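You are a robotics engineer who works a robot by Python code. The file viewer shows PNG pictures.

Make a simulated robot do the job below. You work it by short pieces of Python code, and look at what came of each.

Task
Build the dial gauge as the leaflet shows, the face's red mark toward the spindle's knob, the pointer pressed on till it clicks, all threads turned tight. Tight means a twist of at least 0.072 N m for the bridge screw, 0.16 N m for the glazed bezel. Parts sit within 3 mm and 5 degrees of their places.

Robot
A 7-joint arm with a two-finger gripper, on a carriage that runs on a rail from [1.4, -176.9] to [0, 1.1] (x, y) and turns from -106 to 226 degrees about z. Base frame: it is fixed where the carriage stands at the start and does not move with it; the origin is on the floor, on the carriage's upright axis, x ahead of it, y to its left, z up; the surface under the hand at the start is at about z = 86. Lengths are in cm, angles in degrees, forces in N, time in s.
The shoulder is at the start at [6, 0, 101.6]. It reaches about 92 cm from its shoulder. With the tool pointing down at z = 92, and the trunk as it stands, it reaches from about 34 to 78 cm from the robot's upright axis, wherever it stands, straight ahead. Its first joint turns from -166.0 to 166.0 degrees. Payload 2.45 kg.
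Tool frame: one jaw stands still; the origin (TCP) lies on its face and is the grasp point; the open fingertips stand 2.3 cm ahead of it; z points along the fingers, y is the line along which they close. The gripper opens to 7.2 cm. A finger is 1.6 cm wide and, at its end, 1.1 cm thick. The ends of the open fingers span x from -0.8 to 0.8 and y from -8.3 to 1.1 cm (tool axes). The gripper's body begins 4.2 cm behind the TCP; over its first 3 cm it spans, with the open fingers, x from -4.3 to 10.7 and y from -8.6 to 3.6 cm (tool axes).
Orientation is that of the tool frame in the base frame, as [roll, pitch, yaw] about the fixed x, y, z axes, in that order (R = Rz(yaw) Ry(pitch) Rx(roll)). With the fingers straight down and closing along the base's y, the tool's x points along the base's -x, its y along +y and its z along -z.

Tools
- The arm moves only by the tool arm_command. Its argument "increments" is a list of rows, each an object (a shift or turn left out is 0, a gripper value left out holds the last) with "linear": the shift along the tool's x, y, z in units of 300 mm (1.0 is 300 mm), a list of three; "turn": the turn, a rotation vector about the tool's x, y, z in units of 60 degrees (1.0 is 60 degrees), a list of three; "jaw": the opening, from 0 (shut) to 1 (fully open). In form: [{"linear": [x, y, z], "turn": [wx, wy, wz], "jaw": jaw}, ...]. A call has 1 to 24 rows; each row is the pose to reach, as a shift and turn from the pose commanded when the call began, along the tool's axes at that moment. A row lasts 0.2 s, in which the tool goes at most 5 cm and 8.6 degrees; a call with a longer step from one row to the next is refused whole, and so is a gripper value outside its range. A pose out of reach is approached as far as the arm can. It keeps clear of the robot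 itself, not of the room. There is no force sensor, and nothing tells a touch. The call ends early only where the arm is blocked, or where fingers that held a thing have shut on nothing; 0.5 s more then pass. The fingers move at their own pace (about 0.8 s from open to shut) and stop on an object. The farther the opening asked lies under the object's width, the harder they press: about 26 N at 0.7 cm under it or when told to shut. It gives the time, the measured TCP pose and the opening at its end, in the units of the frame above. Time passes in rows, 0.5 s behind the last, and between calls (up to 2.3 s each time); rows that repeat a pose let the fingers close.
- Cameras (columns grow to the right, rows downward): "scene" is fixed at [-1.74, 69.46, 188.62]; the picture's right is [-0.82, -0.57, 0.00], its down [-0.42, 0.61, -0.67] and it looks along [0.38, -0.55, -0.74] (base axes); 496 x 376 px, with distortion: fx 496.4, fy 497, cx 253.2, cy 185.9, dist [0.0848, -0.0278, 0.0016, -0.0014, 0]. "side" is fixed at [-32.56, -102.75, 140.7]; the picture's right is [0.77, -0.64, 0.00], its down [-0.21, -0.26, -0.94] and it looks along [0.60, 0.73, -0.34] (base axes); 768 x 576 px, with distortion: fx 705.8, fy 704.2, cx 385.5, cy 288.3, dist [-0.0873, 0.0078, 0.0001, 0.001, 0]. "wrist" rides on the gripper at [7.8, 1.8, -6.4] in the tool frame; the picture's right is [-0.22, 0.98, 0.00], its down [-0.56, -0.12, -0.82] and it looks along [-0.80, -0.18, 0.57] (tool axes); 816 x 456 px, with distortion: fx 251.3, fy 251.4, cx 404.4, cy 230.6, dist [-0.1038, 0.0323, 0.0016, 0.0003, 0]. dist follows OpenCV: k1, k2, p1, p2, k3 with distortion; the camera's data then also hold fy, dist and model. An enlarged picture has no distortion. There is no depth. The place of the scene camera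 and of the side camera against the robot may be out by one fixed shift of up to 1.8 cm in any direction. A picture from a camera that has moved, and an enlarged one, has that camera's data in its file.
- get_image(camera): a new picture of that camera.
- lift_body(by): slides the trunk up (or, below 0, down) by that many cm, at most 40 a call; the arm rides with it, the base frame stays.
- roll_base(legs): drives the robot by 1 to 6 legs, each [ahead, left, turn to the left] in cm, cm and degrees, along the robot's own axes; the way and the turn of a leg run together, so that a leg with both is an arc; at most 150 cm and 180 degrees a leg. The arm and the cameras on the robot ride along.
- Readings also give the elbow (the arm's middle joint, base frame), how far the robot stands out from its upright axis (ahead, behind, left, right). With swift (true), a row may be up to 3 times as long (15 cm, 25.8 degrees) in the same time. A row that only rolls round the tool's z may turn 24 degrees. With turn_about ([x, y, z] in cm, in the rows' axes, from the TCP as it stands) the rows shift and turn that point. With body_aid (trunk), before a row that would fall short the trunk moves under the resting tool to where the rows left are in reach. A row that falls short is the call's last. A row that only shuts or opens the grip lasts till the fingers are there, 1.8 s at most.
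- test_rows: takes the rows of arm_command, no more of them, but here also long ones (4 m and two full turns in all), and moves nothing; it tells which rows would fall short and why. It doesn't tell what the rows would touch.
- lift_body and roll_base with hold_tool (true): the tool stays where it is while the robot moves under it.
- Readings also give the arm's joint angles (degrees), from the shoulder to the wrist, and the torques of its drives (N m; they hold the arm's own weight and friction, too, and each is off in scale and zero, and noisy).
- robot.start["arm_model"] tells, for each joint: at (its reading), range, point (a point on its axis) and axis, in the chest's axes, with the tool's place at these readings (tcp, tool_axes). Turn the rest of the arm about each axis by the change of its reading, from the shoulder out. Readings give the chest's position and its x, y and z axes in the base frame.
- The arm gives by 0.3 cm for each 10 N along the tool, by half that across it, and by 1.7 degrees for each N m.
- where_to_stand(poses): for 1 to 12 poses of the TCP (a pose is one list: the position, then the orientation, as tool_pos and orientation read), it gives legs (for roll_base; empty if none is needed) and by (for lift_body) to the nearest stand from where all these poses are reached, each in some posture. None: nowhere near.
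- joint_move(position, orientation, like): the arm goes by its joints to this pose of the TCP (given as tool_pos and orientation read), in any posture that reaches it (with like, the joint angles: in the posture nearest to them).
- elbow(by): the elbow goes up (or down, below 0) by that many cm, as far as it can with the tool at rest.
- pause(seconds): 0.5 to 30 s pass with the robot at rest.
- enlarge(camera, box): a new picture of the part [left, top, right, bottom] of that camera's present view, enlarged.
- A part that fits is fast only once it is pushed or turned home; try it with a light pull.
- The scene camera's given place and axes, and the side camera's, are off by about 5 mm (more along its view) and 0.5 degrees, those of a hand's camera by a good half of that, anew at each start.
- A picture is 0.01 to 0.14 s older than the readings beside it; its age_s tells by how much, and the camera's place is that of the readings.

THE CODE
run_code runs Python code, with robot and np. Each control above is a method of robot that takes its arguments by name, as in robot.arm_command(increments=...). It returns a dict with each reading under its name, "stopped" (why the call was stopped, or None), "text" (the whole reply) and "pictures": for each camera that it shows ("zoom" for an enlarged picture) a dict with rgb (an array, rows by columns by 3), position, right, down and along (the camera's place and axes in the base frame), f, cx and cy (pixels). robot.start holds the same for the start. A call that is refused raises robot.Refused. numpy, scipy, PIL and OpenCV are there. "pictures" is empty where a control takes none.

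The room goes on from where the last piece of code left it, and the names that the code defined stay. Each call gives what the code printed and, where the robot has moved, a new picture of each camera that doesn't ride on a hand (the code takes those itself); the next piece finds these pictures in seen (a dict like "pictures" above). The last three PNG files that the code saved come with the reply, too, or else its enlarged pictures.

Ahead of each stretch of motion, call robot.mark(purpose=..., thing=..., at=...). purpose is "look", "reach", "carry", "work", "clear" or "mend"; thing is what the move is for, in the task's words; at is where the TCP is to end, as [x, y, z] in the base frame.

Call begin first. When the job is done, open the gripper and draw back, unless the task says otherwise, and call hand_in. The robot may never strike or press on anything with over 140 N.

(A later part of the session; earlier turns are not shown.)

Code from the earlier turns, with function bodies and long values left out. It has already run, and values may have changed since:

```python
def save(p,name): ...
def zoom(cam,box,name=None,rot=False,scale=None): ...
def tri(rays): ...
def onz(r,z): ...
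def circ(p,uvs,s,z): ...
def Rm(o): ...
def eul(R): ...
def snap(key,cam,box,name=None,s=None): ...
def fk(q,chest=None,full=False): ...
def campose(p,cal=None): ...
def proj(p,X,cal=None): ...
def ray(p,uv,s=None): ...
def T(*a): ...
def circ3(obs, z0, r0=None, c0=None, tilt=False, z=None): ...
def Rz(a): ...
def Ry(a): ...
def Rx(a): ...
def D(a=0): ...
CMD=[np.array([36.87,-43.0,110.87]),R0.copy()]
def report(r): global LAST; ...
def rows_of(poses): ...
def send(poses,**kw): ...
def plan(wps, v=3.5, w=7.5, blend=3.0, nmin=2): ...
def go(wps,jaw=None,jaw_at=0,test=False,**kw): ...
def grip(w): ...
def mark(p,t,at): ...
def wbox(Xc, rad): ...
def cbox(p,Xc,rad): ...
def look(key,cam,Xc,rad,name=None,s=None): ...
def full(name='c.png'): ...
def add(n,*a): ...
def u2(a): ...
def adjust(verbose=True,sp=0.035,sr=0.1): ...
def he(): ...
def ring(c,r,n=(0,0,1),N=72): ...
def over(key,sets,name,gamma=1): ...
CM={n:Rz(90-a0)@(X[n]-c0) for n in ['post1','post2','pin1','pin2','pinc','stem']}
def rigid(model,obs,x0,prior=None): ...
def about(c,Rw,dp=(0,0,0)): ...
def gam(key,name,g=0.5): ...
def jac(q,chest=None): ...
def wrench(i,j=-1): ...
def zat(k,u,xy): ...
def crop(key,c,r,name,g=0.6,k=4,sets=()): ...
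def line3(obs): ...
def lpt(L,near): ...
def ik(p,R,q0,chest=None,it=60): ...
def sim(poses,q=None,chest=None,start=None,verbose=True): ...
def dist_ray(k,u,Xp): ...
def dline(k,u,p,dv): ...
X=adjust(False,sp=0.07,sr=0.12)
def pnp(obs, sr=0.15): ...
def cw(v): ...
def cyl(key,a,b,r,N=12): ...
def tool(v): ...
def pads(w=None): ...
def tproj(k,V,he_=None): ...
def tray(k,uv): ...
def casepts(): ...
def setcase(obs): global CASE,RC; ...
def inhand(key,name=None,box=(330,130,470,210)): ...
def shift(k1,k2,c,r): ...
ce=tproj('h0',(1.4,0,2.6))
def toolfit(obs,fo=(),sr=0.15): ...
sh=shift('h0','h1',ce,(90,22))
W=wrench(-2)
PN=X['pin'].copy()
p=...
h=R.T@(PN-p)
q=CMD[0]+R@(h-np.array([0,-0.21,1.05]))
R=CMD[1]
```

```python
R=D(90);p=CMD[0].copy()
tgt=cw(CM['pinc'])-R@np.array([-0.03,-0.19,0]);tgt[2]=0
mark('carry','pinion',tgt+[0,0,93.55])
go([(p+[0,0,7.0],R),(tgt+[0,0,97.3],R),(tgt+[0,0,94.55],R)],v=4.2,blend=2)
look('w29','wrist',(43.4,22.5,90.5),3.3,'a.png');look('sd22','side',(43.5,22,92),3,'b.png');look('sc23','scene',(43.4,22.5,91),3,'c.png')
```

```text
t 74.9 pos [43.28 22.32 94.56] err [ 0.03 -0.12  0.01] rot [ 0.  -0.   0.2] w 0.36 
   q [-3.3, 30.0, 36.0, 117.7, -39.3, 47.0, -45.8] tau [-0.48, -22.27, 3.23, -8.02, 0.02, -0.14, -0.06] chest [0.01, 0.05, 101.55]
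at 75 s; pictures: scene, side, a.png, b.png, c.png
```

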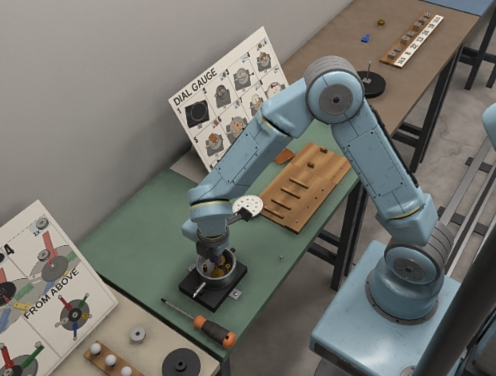

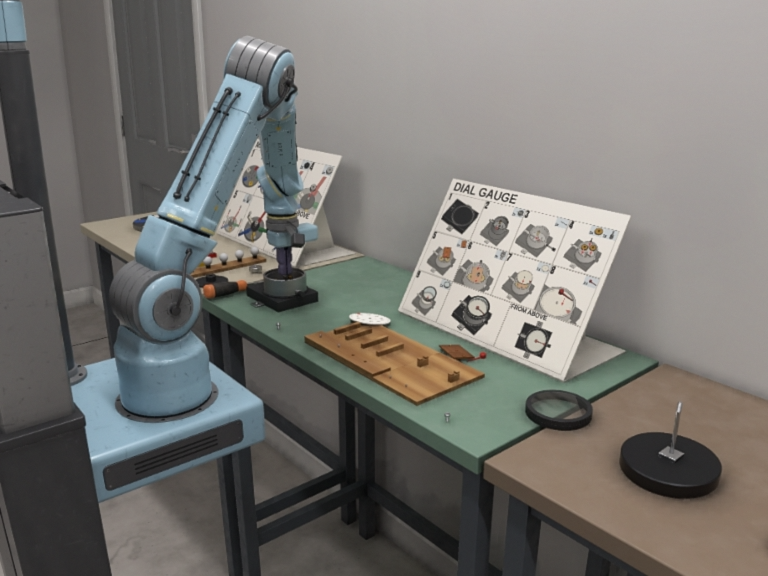

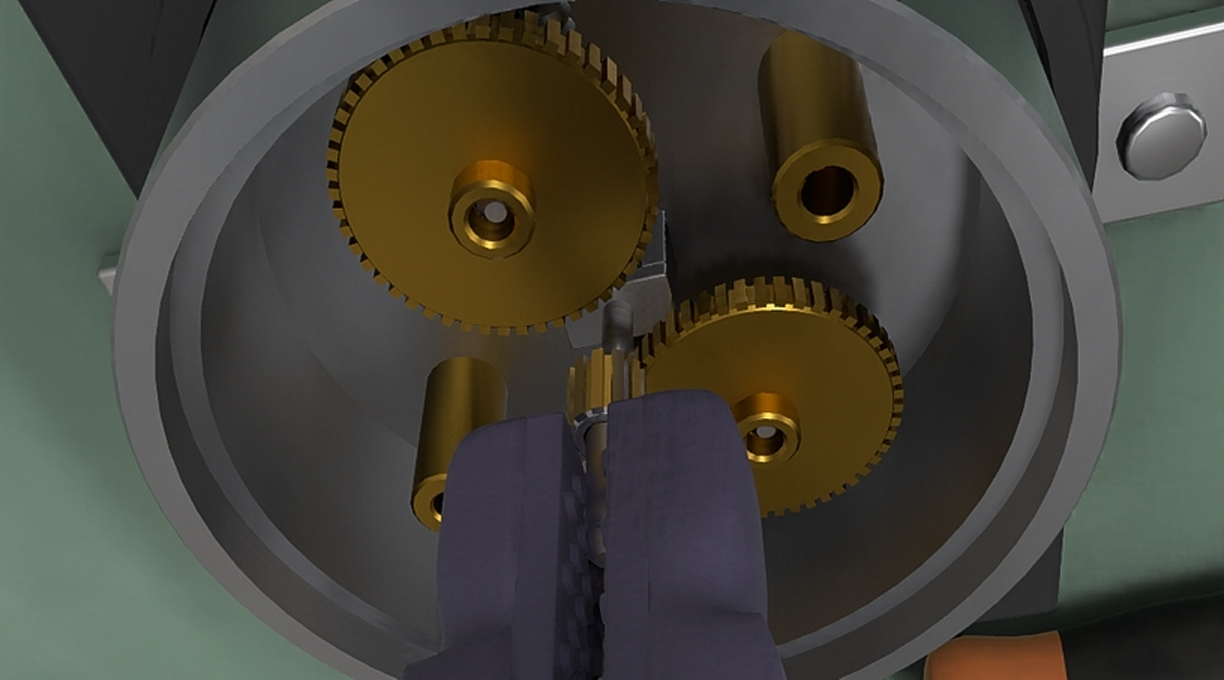

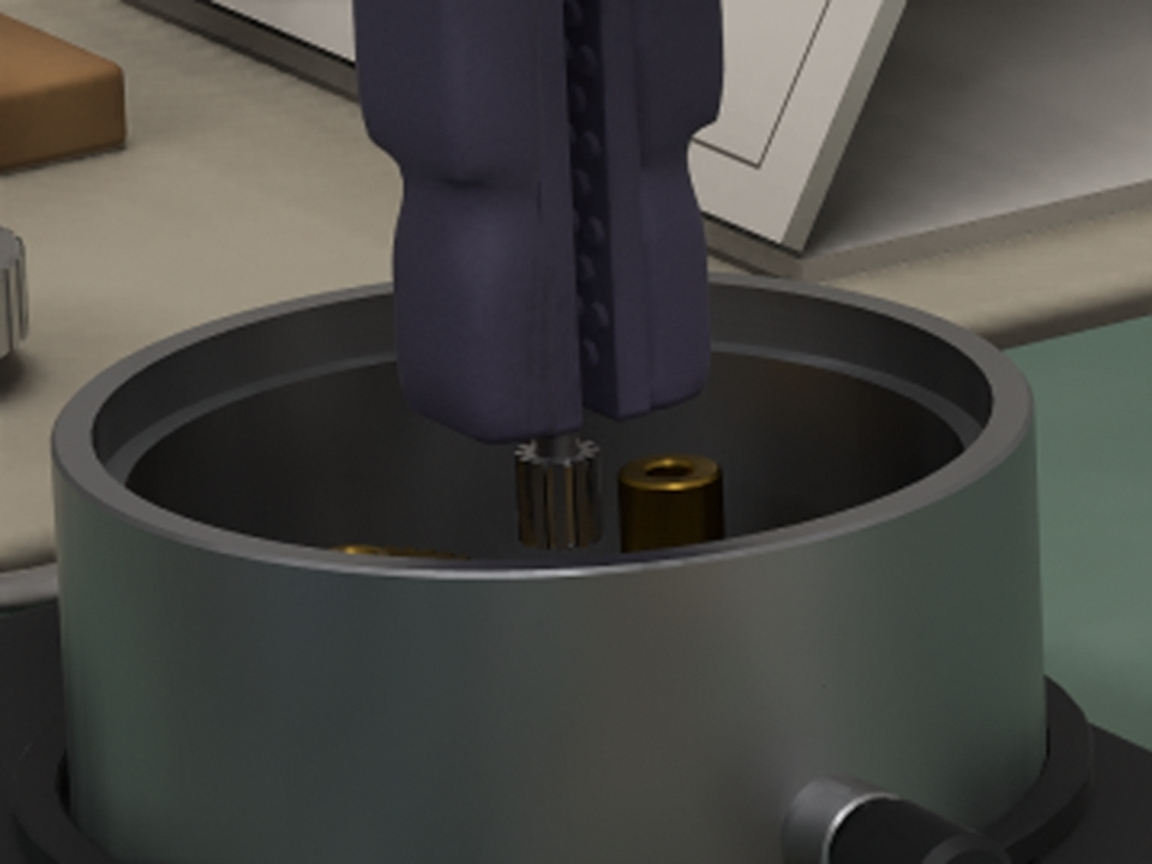

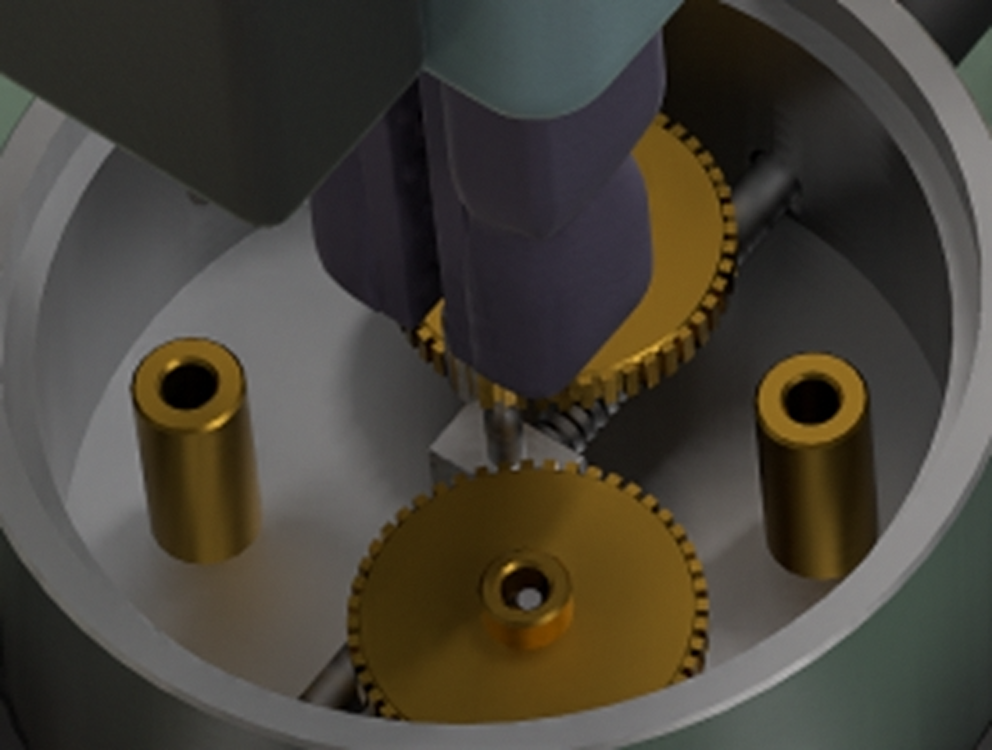

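```python
CM['pinc']=np.array([0.005,0.005,1.96])
TP,TR=toolfit([(cw(CM['post2']),'w29',(827,192)),(cw(CM['pin1']),'w29',(766,431)),(cw(CM['pin2']),'w29',(495,211))],[((.745,.07,2.3),'sd22',(583,430)),((.745,-.43,2.3),'sd22',(620,421))])
def wray(k,u): o,d=tray(k,u);return TP+TR@o,TR@d
def wproj(k,W): return tproj(k,(np.asarray(W)-TP)@TR)
def xy_of(rays):
    A=np.array([[d[1],-d[0]]/np.linalg.norm(d[:2]) for o,d in rays]);b=np.array([a@o[:2] for a,(o,d) in zip(A,rays)]);return np.linalg.lstsq(A,b,rcond=None)[0]
print('pinion',xy_of([ray('sd22',(560,532)),wray('w29',(607,380))]),tri([ray('sd22',(560,532)),wray('w29',(607,378))]),'pin',cw(CM['pinc']),onz(wray('w29',(617,345)),90.4))
print(tri([ray('sd22',(556,451)),wray('w29',(605,437))]),onz(ray('sc23',(488,380)),90.9))
print(wproj('w29',cw(CM['pinc'])),wproj('w29',cw(CM['pinc'])+[0,0,.5]),proj('sd22',cw(CM['pinc'])+[0,0,.5]),proj('sd22',cw(CM['post1'])))
crop('w29',(610,390),(90,110),'a.png',0.6,4);crop('sc23',(495,390),(90,90),'b.png',0.6,4,[ring(cw(CM['pinc'])+[0,0,.5],0.39,N=16)])
```

```text
tool [43.383 22.404 94.47 ] vs cmd [ 0.131 -0.039 -0.08 ] [-0.192 -0.112  0.01 ] res [ 1.5  2.5 -1.9 -3.4 -4.2 -1.6 -1.9  1.2  6.4 -0.4]
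pinion [43.524 22.449] (array([43.487, 22.358, 90.946]), [0.016, 0.016]) pin [43.449 22.488 90.4  ] [43.408 22.389 90.4  ]
(array([43.517, 22.419, 91.731]), [0.014, 0.014]) [43.49  22.571 90.9  ]
[615.339 353.509] [615.124 385.459] [551.098 534.439] [672.583 470.581]
at 75 s; pictures: a.png, b.png
```

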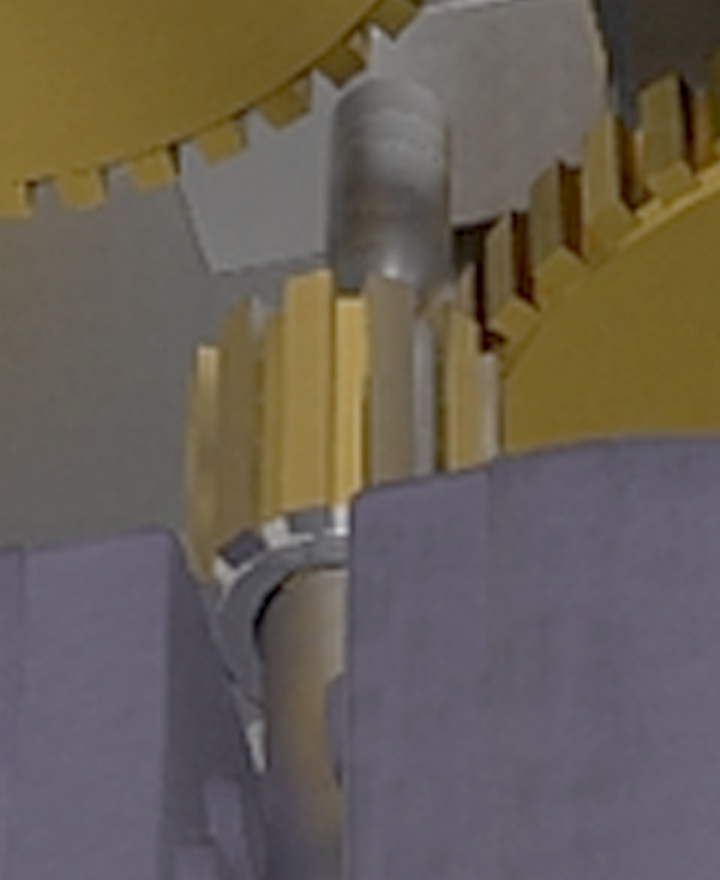

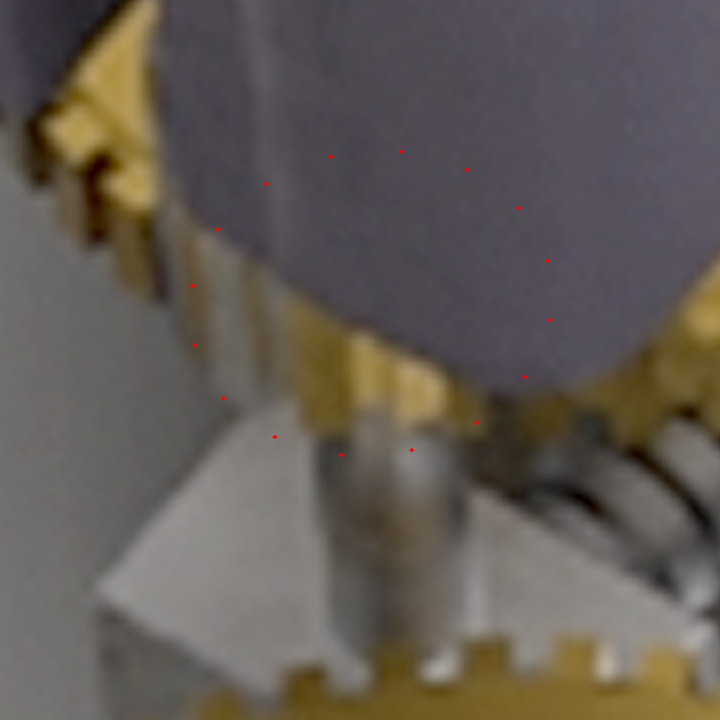

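```python
inhand('h0')
p=CMD[0]+[-0.085,0.045,0];R=CMD[1]
go([(p+[0,0,-0.2],R),(p+[0,0,-0.85],R)],v=0.3,blend=0.1)
inhand('h1');print(shift('h0','h1',(600,290),(35,60)),wrench(-2))
look('w30','wrist',(43.4,22.5,90.5),3.3,'a.png');look('sd23','side',(43.5,22,92),3,'b.png');look('sc24','scene',(43.4,22.5,91),3,'c.png')
```

```text
t 76.0 pos [43.02 22.4  94.16] err [-0.15 -0.09  0.46] rot [ 0.  -0.2  0.2] w 0.36 
   q [-3.9, 30.4, 35.5, 118.1, -39.6, 46.1, -44.7] tau [-0.09, -17.01, 2.3, -6.38, -0.2, -0.36, -0.12] chest [-0.06, 0.02, 101.57]
(array([1.5, 0. ]), 0.85) [-3.06 -2.24 12.96  0.38 -0.25 -0.06]
at 76 s; pictures: scene, side, a.png, b.png, c.png
```

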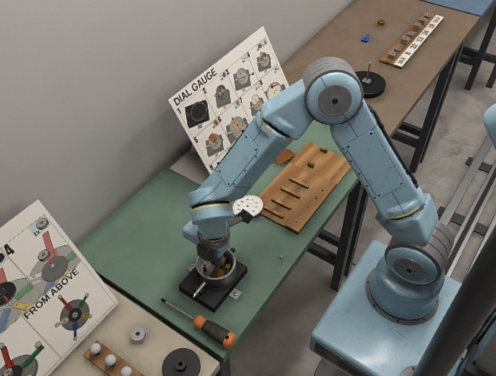

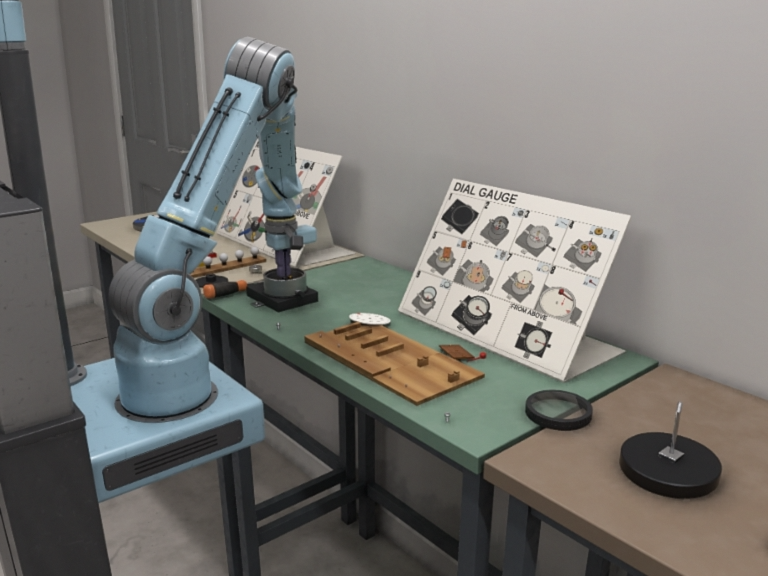

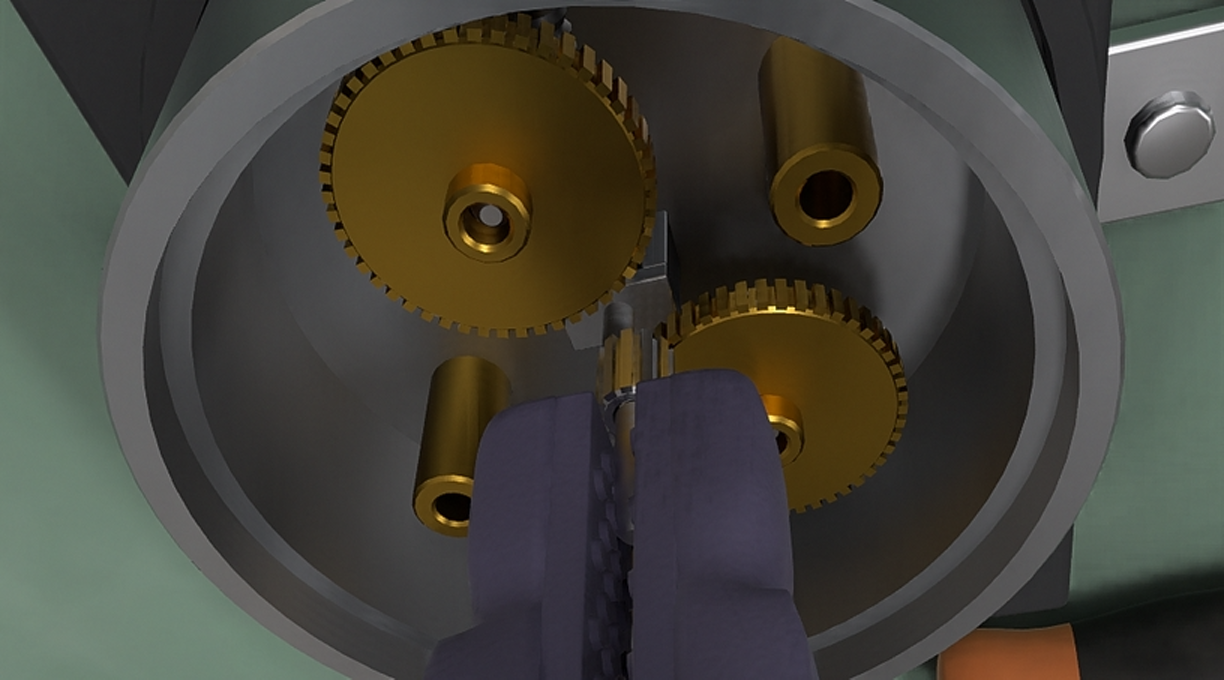

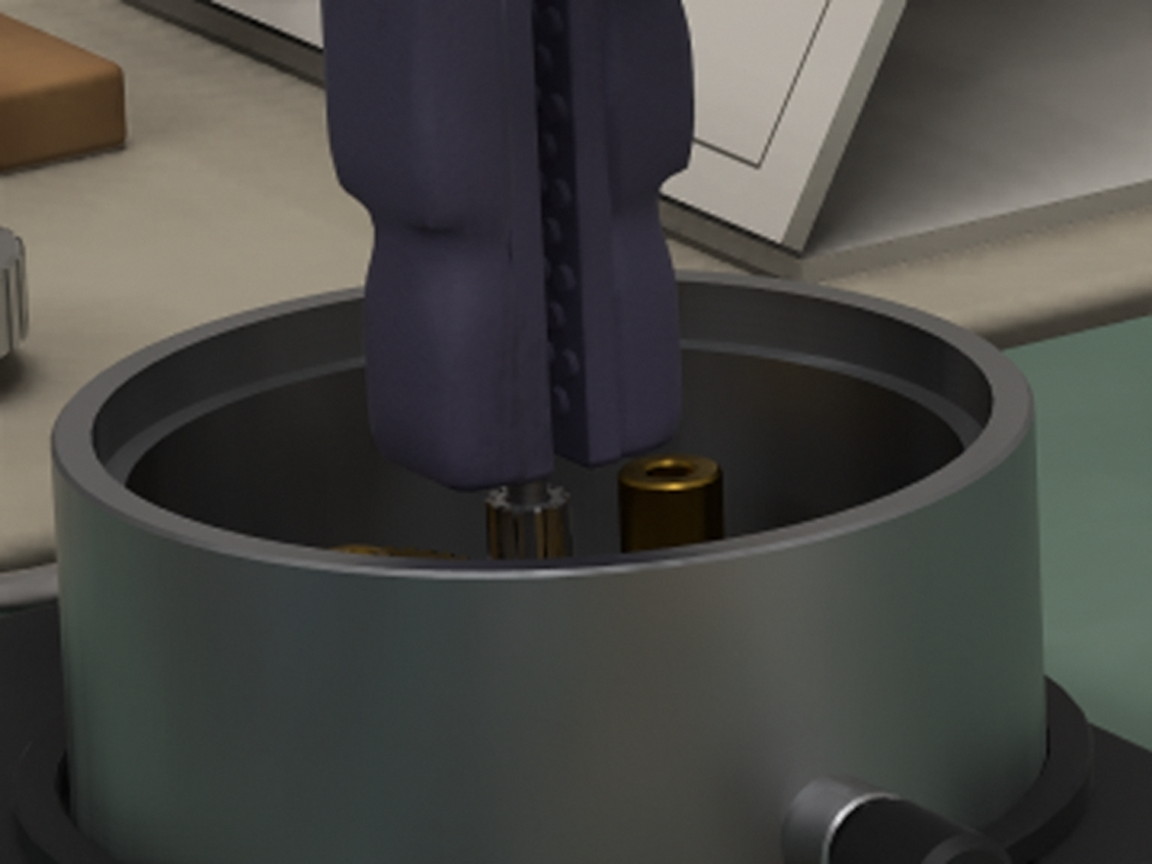

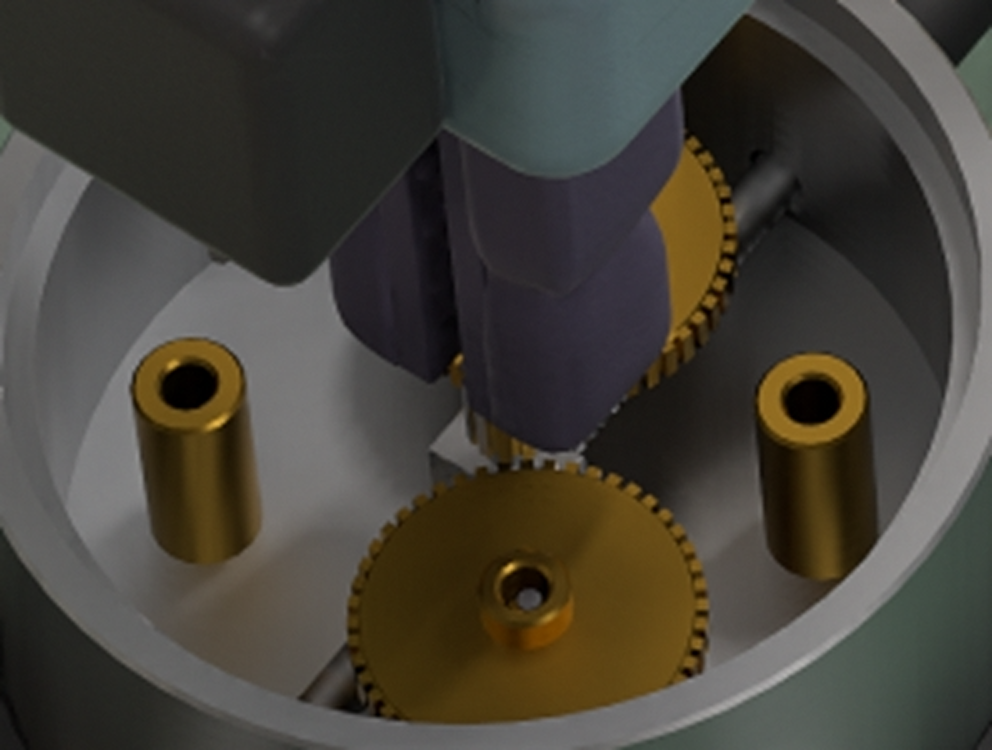

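```python
R=CMD[1];p=CMD[0].copy()
mark('carry','pinion',p+[0.12,-0.03,-0.15])
send([[p+[0.02,0,0.45],R],[p+[0.12,-0.03,0.56],R]])
def three(c=(43.4,22.5,90.5),r=3.3):
    look('w','wrist',c,r,'a.png');look('sd','side',(43.5,22,92),3,'b.png');look('sc','scene',(43.4,22.5,91),3,'c.png')
three()
```

```text
t 76.7 pos [43.26 22.3  94.3 ] err [-0.03 -0.16  0.04] rot [ 0.  -0.1  0.2] w 0.36 
   q [-3.7, 30.3, 35.6, 117.8, -39.5, 46.4, -45.2] tau [0.35, -21.52, 4.14, -8.29, 0.08, 0.11, -0.05] chest [-0.0, 0.05, 101.54]
at 77 s; pictures: scene, side, a.png, b.png, c.png
```

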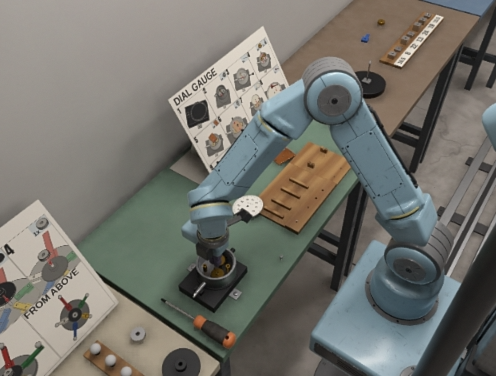

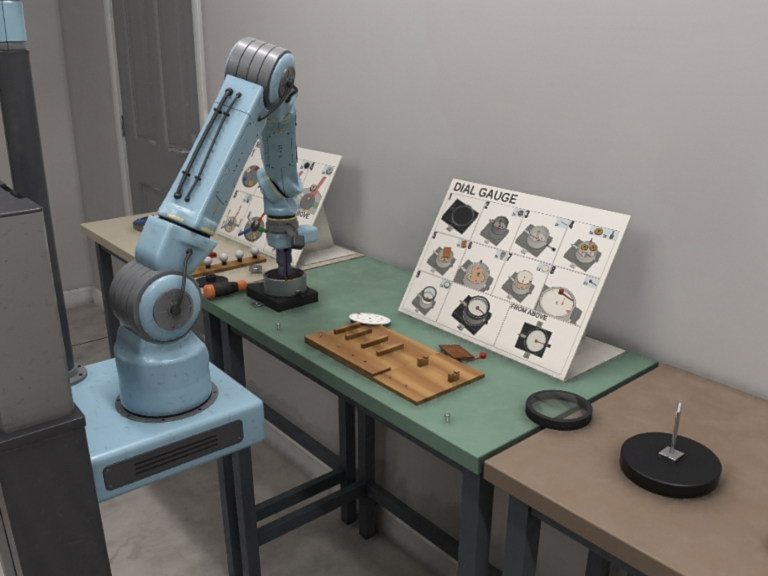

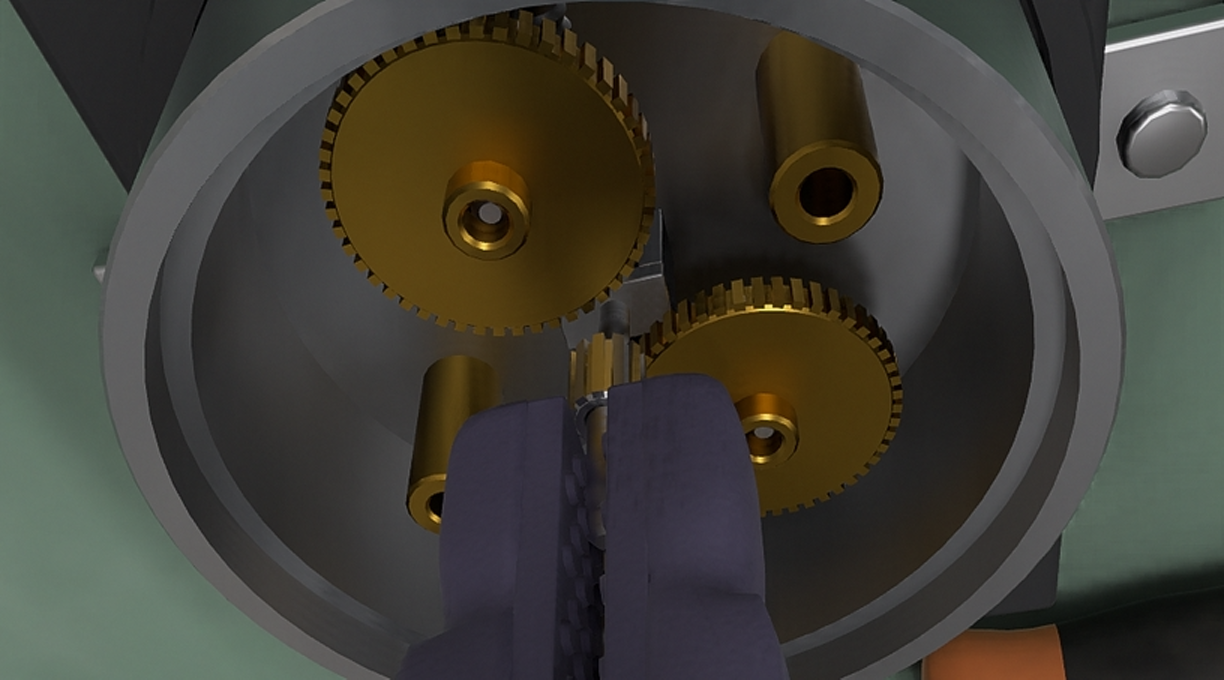

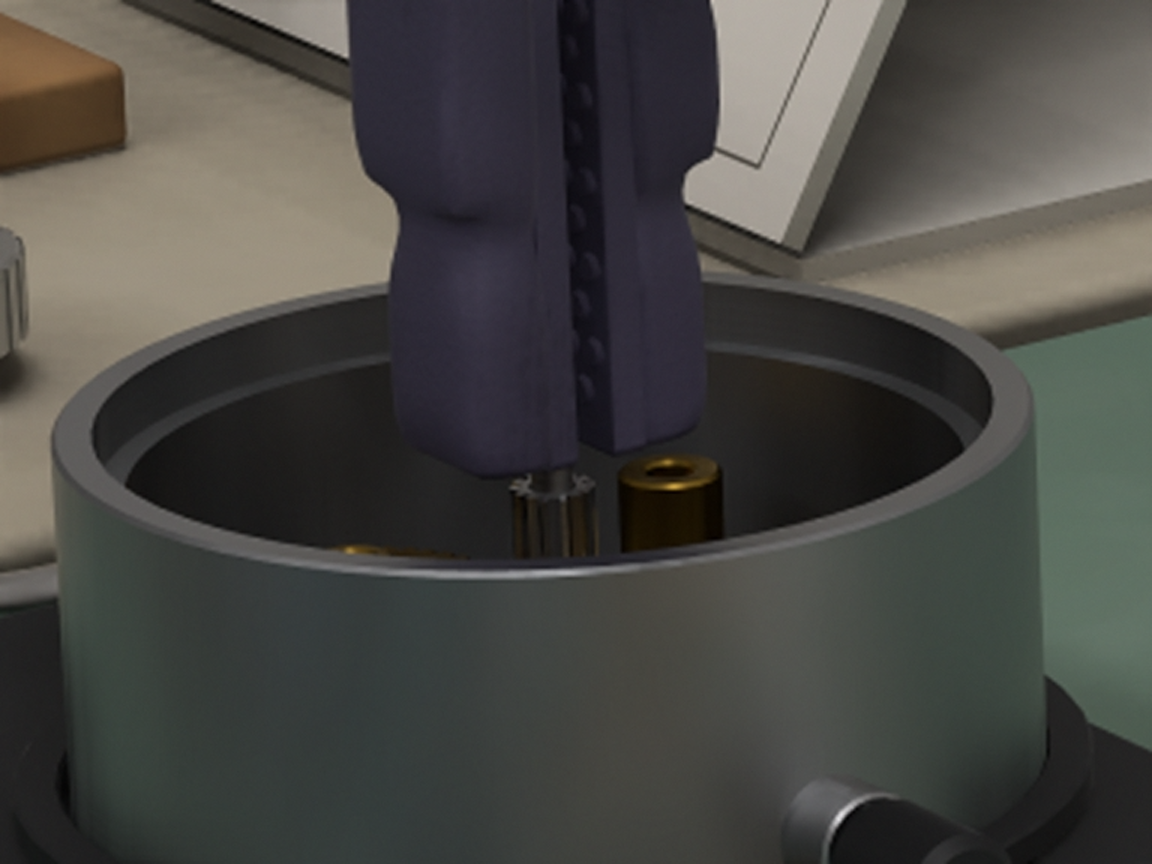

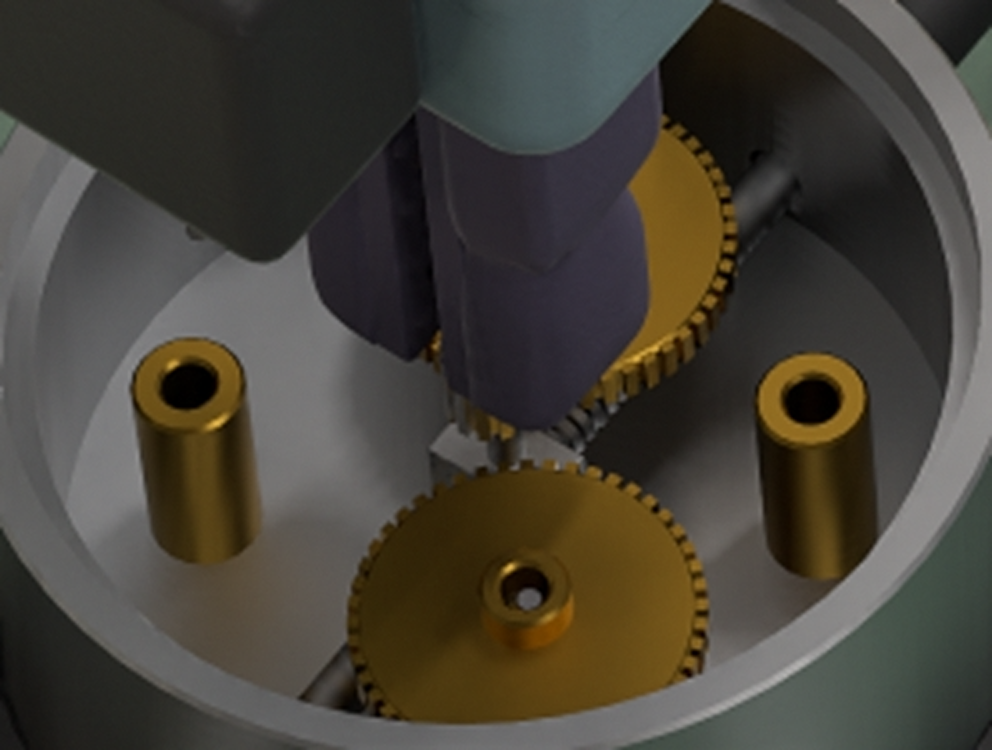

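```python
R=CMD[1];p=CMD[0].copy()
go([(p+[0,0,-0.75],R)],v=0.3)
print(wrench(-2));three()
```

```text
t 77.9 pos [43.25 22.44 93.5 ] err [-0.04 -0.02 -0.01] rot [-0.1 -0.1  0.1] w 0.36 
   q [-4.2, 31.0, 35.0, 118.2, -39.9, 45.4, -44.2] tau [-0.5, -21.24, 3.43, -9.48, -0.32, -0.28, -0.13] chest [-0.01, 0.04, 101.55]
[-4.08 -2.43  1.99  0.51 -0.09 -0.07]
at 78 s; pictures: scene, side, a.png, b.png, c.png
```

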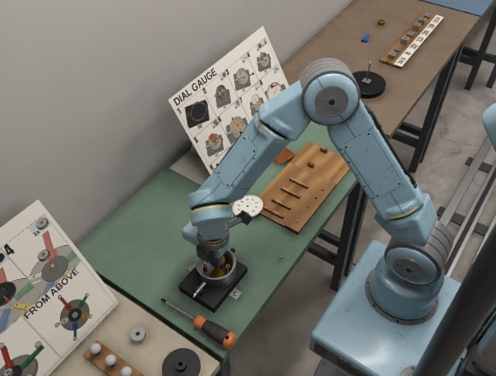

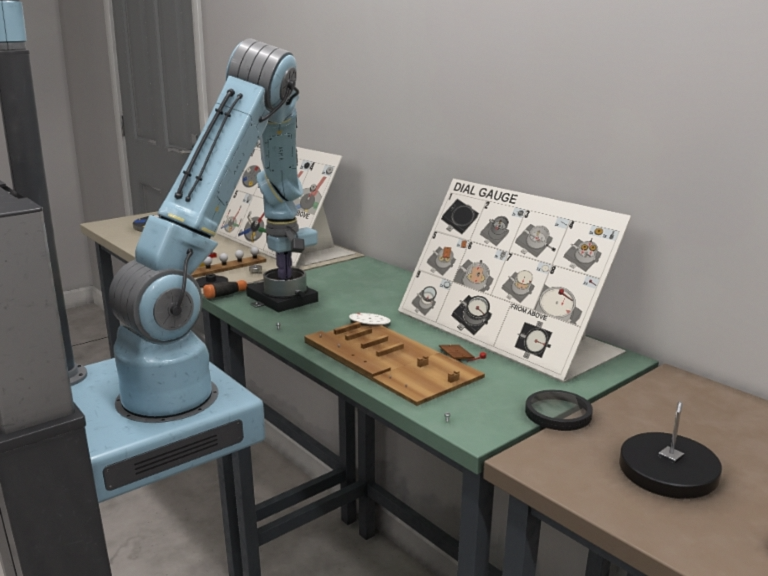

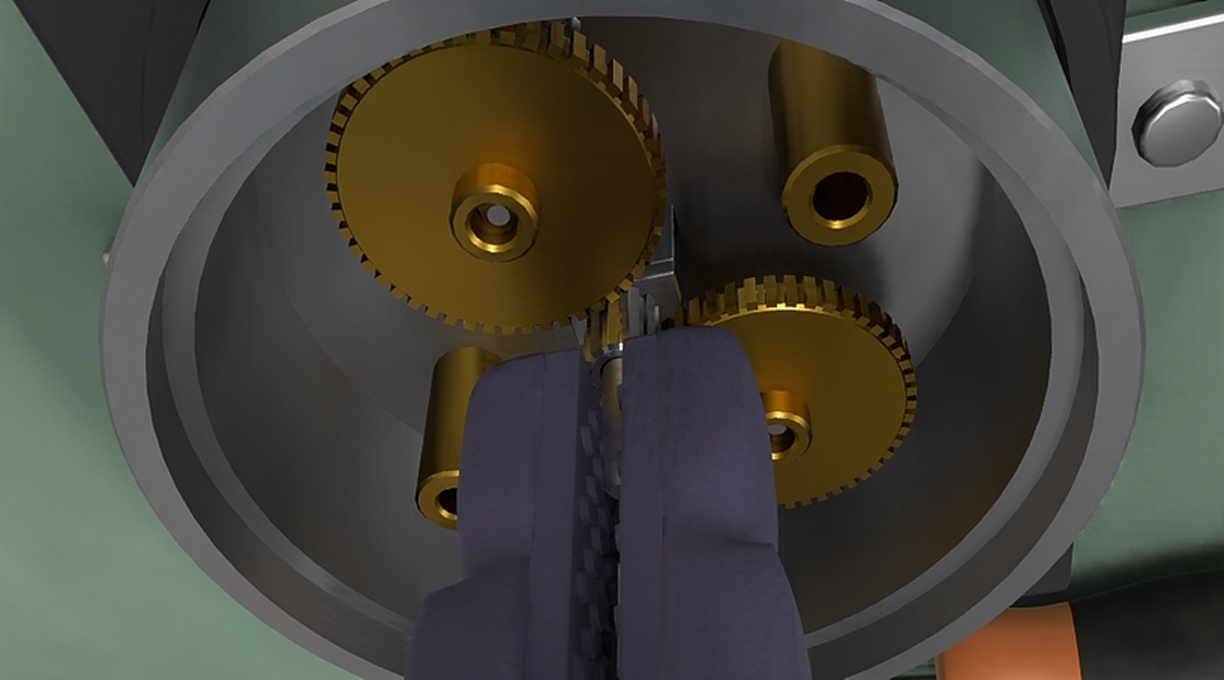

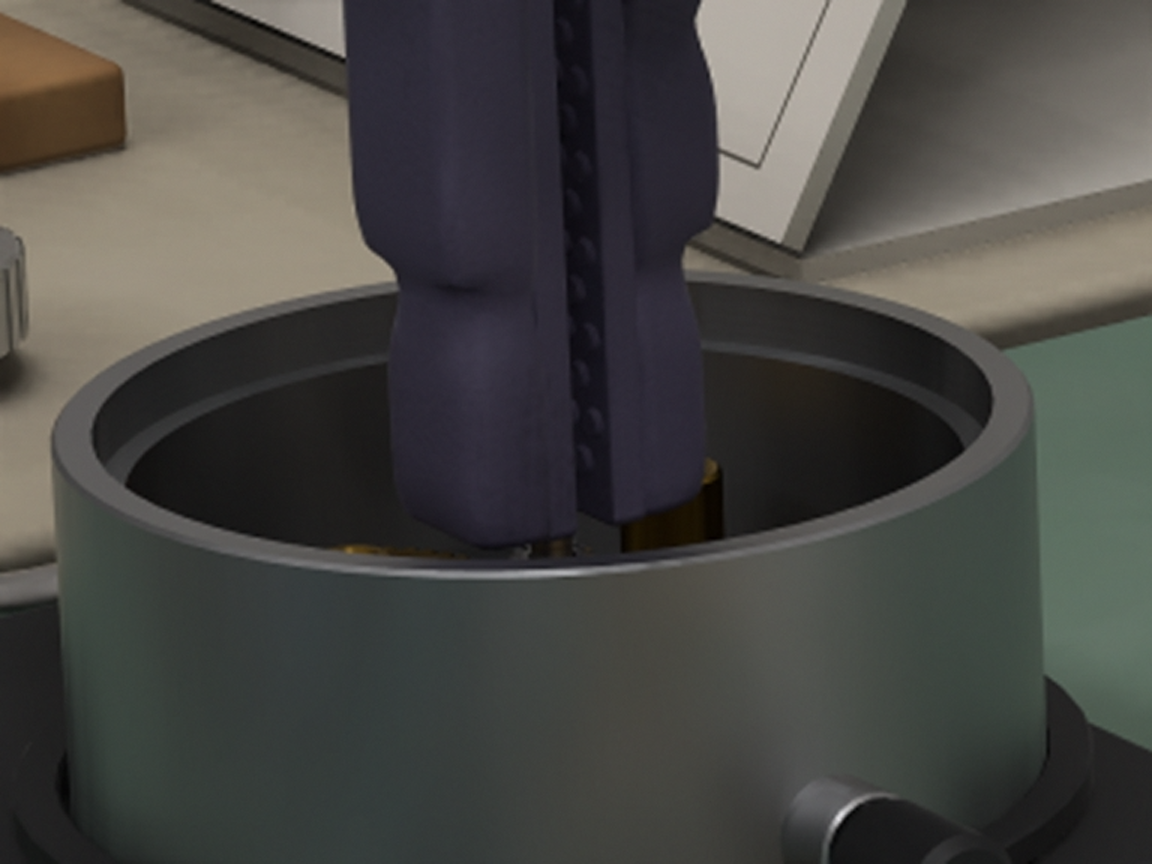

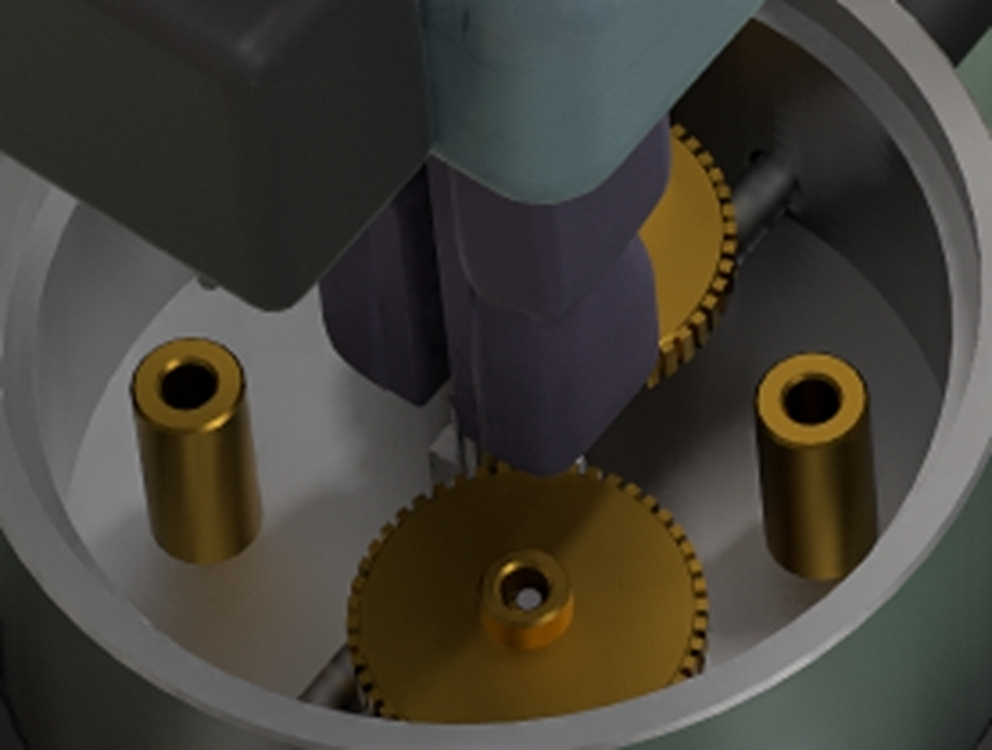

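```python
R=CMD[1];p=CMD[0].copy()
mark('work','pinion',p+[0,0,-0.3])
send([[p+[0,0,-0.3],R]]);print(wrench(-2))
look('sd','side',(43.5,22,92),3,'b.png')
BC=[T('w1',(752,391),'w8',(152,104),'sc4',(305,296),'sd2',(695,318)),T('w1',(1014,414),'w8',(650,134),'sc4',(135,392),'sd2',(598,238),'sd9',(391,201)),T('w1',(862,565),'w8',(868,323),'sc4',(51,329),'sd2',(726,235)),T('w1',(627,548),'w8',(435,303),'sc4',(217,233),'sd2',(826,316))]
for b in BC: print(b)
BC=np.array([b[0] for b in BC]);Bc=BC.mean(0);n=np.linalg.svd(np.r_[BC,[X['br_c'],X['br_h1'],X['br_h2']]]-Bc)[2][-1];n*=np.sign(n[2])
bl=X['br_h2']-X['br_h1'];print(np.linalg.norm(bl));bl/=np.linalg.norm(bl);bw=np.cross(n,bl)
print(Bc,X['br_c'],n,bl,bw);print((BC-X['br_c'])@np.c_[bl,bw,n])
PT=T('w1',(645,468),'sd9',(675,361))[0];print('pointer',X['ptr'],PT,(np.array([X['ptr'],PT])-X['br_c'])@np.c_[bl,bw,n])
print('tray edge',X['tray1'],T('w1',(935,351),'sc4',(238,376),'w8',(366,47)),T('sc3',(636,231),'sc3',(636,231)) if 0 else '')
print('face',circ3([('w6',[(322,180),(450,60),(829,355),(690,477),(395,343),(700,157)]),('sc3',[(376,190),(540,68),(662,160),(495,281)]),('sd11',[(975,522),(857,553)]),('sc13',[(398,62),(527,159)])],86.9,tilt=True),X['face'],X['red'])
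look('sd24','side',(52.5,-22,86.5),4.5,'a.png');look('sc25','scene',(52.5,-22,86.5),5,'c.png')
```

```text
t 78.4 pos [43.36 22.46 93.44] err [0.07 0.   0.23] rot [ 0.  -0.4  0.2] w 0.36 
   q [-4.4, 31.1, 34.8, 118.2, -40.1, 45.0, -43.9] tau [-0.41, -17.11, 2.52, -6.61, -0.18, -0.35, -0.01] chest [-0.03, 0.03, 101.57]
[ 2.44  1.08 11.26 -0.39  0.48  0.12]
(array([ 49.571, -23.07 ,  87.002]), [0.051, 0.019, 0.025, 0.023])
(array([ 51.638, -17.055,  86.74 ]), [0.079, 0.035, 0.043, 0.02, 0.03])
(array([ 55.492, -18.4  ,  86.214]), [0.044, 0.027, 0.053, 0.059])
(array([ 53.447, -24.4  ,  86.477]), [0.061, 0.041, 0.02, 0.083])
5.390346642527103
[ 52.537 -20.731  86.608] [ 52.553 -20.766  86.649] [ 0.134 -0.002  0.991] [ 0.323  0.945 -0.043] [-0.937  0.326  0.127]
[[-3.157  2.086 -0.045]
 [ 3.208  2.079 -0.039]
 [ 3.206 -2.037 -0.042]
 [-3.138 -2.046 -0.043]]
pointer [ 55.216 -24.806  86.677] [ 51.582 -24.361  86.157] [[-2.959 -3.809  0.392]
 [-3.691 -0.326 -0.61 ]]
tray edge [ 49.749 -30.437  86.683] (array([ 49.63 , -19.37 ,  86.727]), [0.011, 0.054, 0.058]) 
face (array([49.846,  1.058, 86.855,  4.142,  0.181,  0.043]), 0.0368) [49.832  1.09  86.904] [49.745  3.975 86.811]
at 78 s; pictures: scene, side, b.png, a.png, c.png
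```

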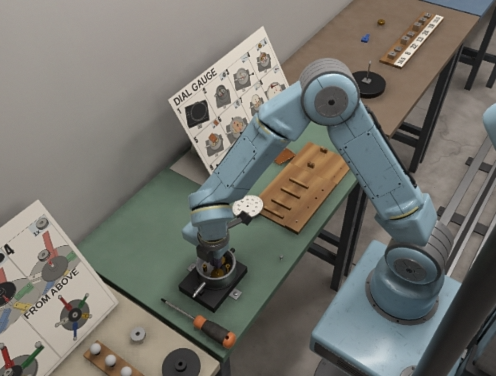

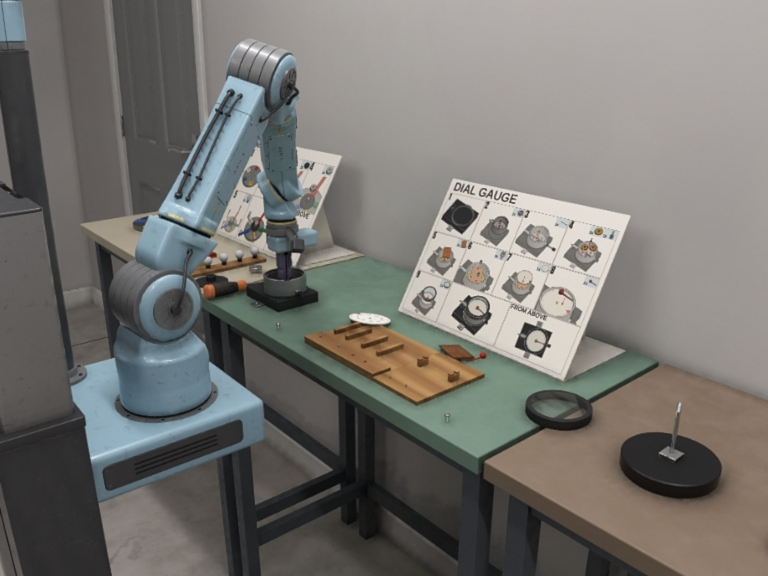

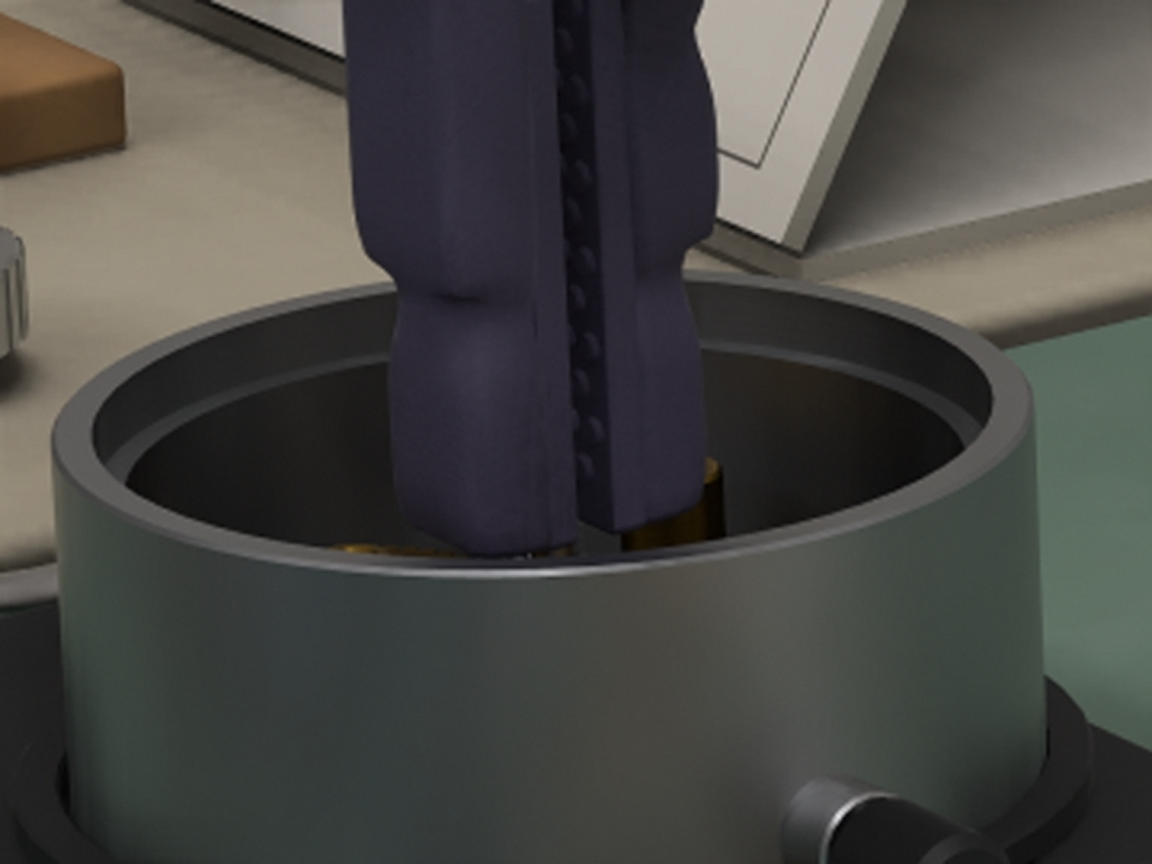

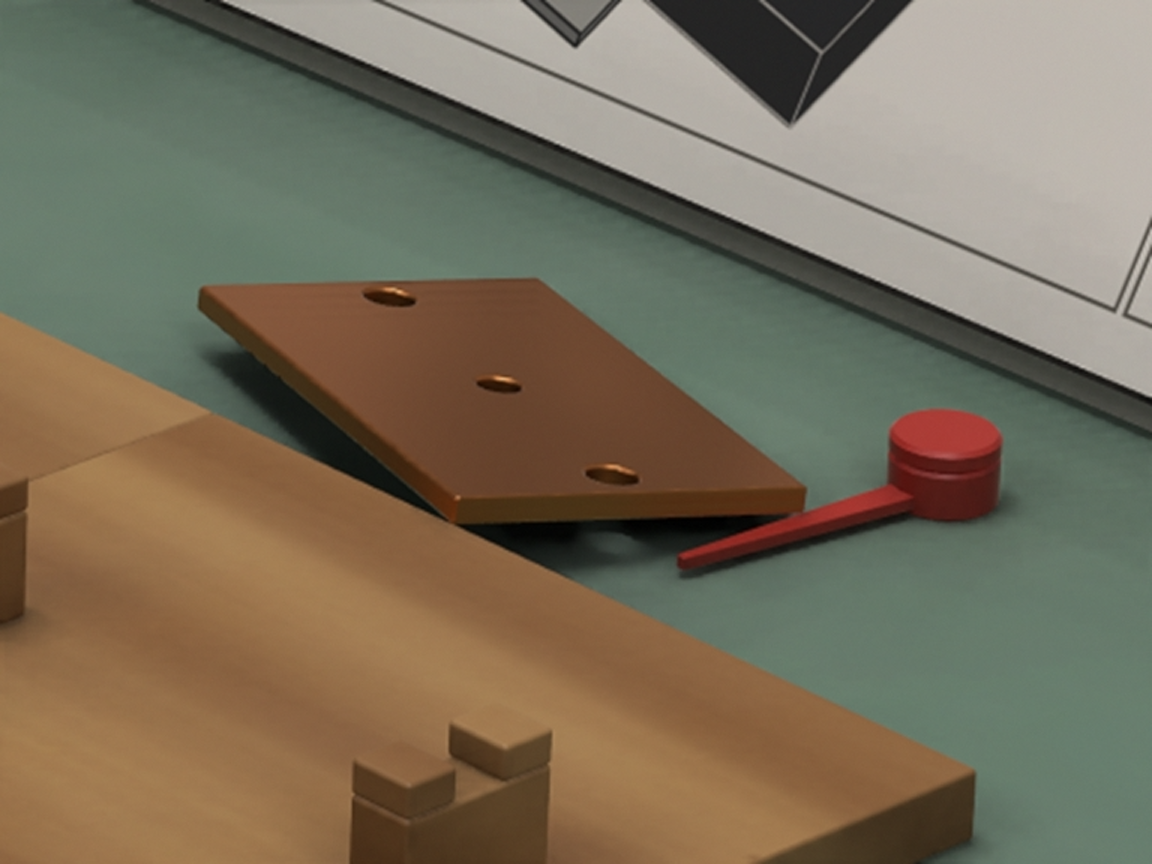

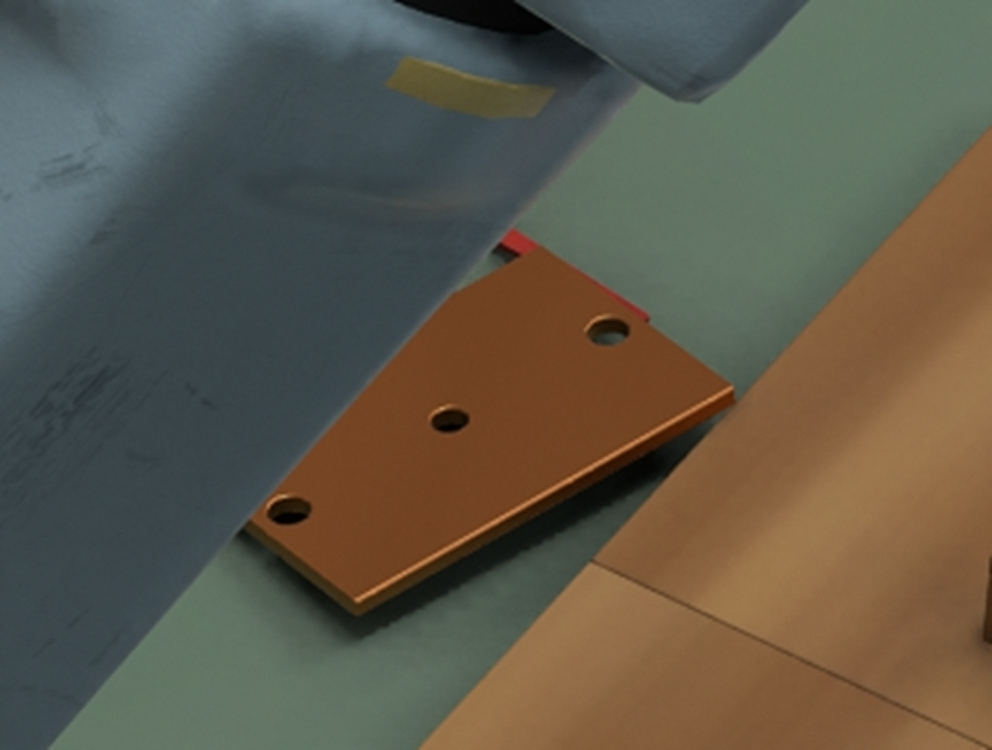

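```python
snap('sdl','side',[390,170,640,390],'a.png');snap('scl','scene',[160,20,310,200],'b.png')
```

```text
at 78 s; pictures: a.png, b.png
```

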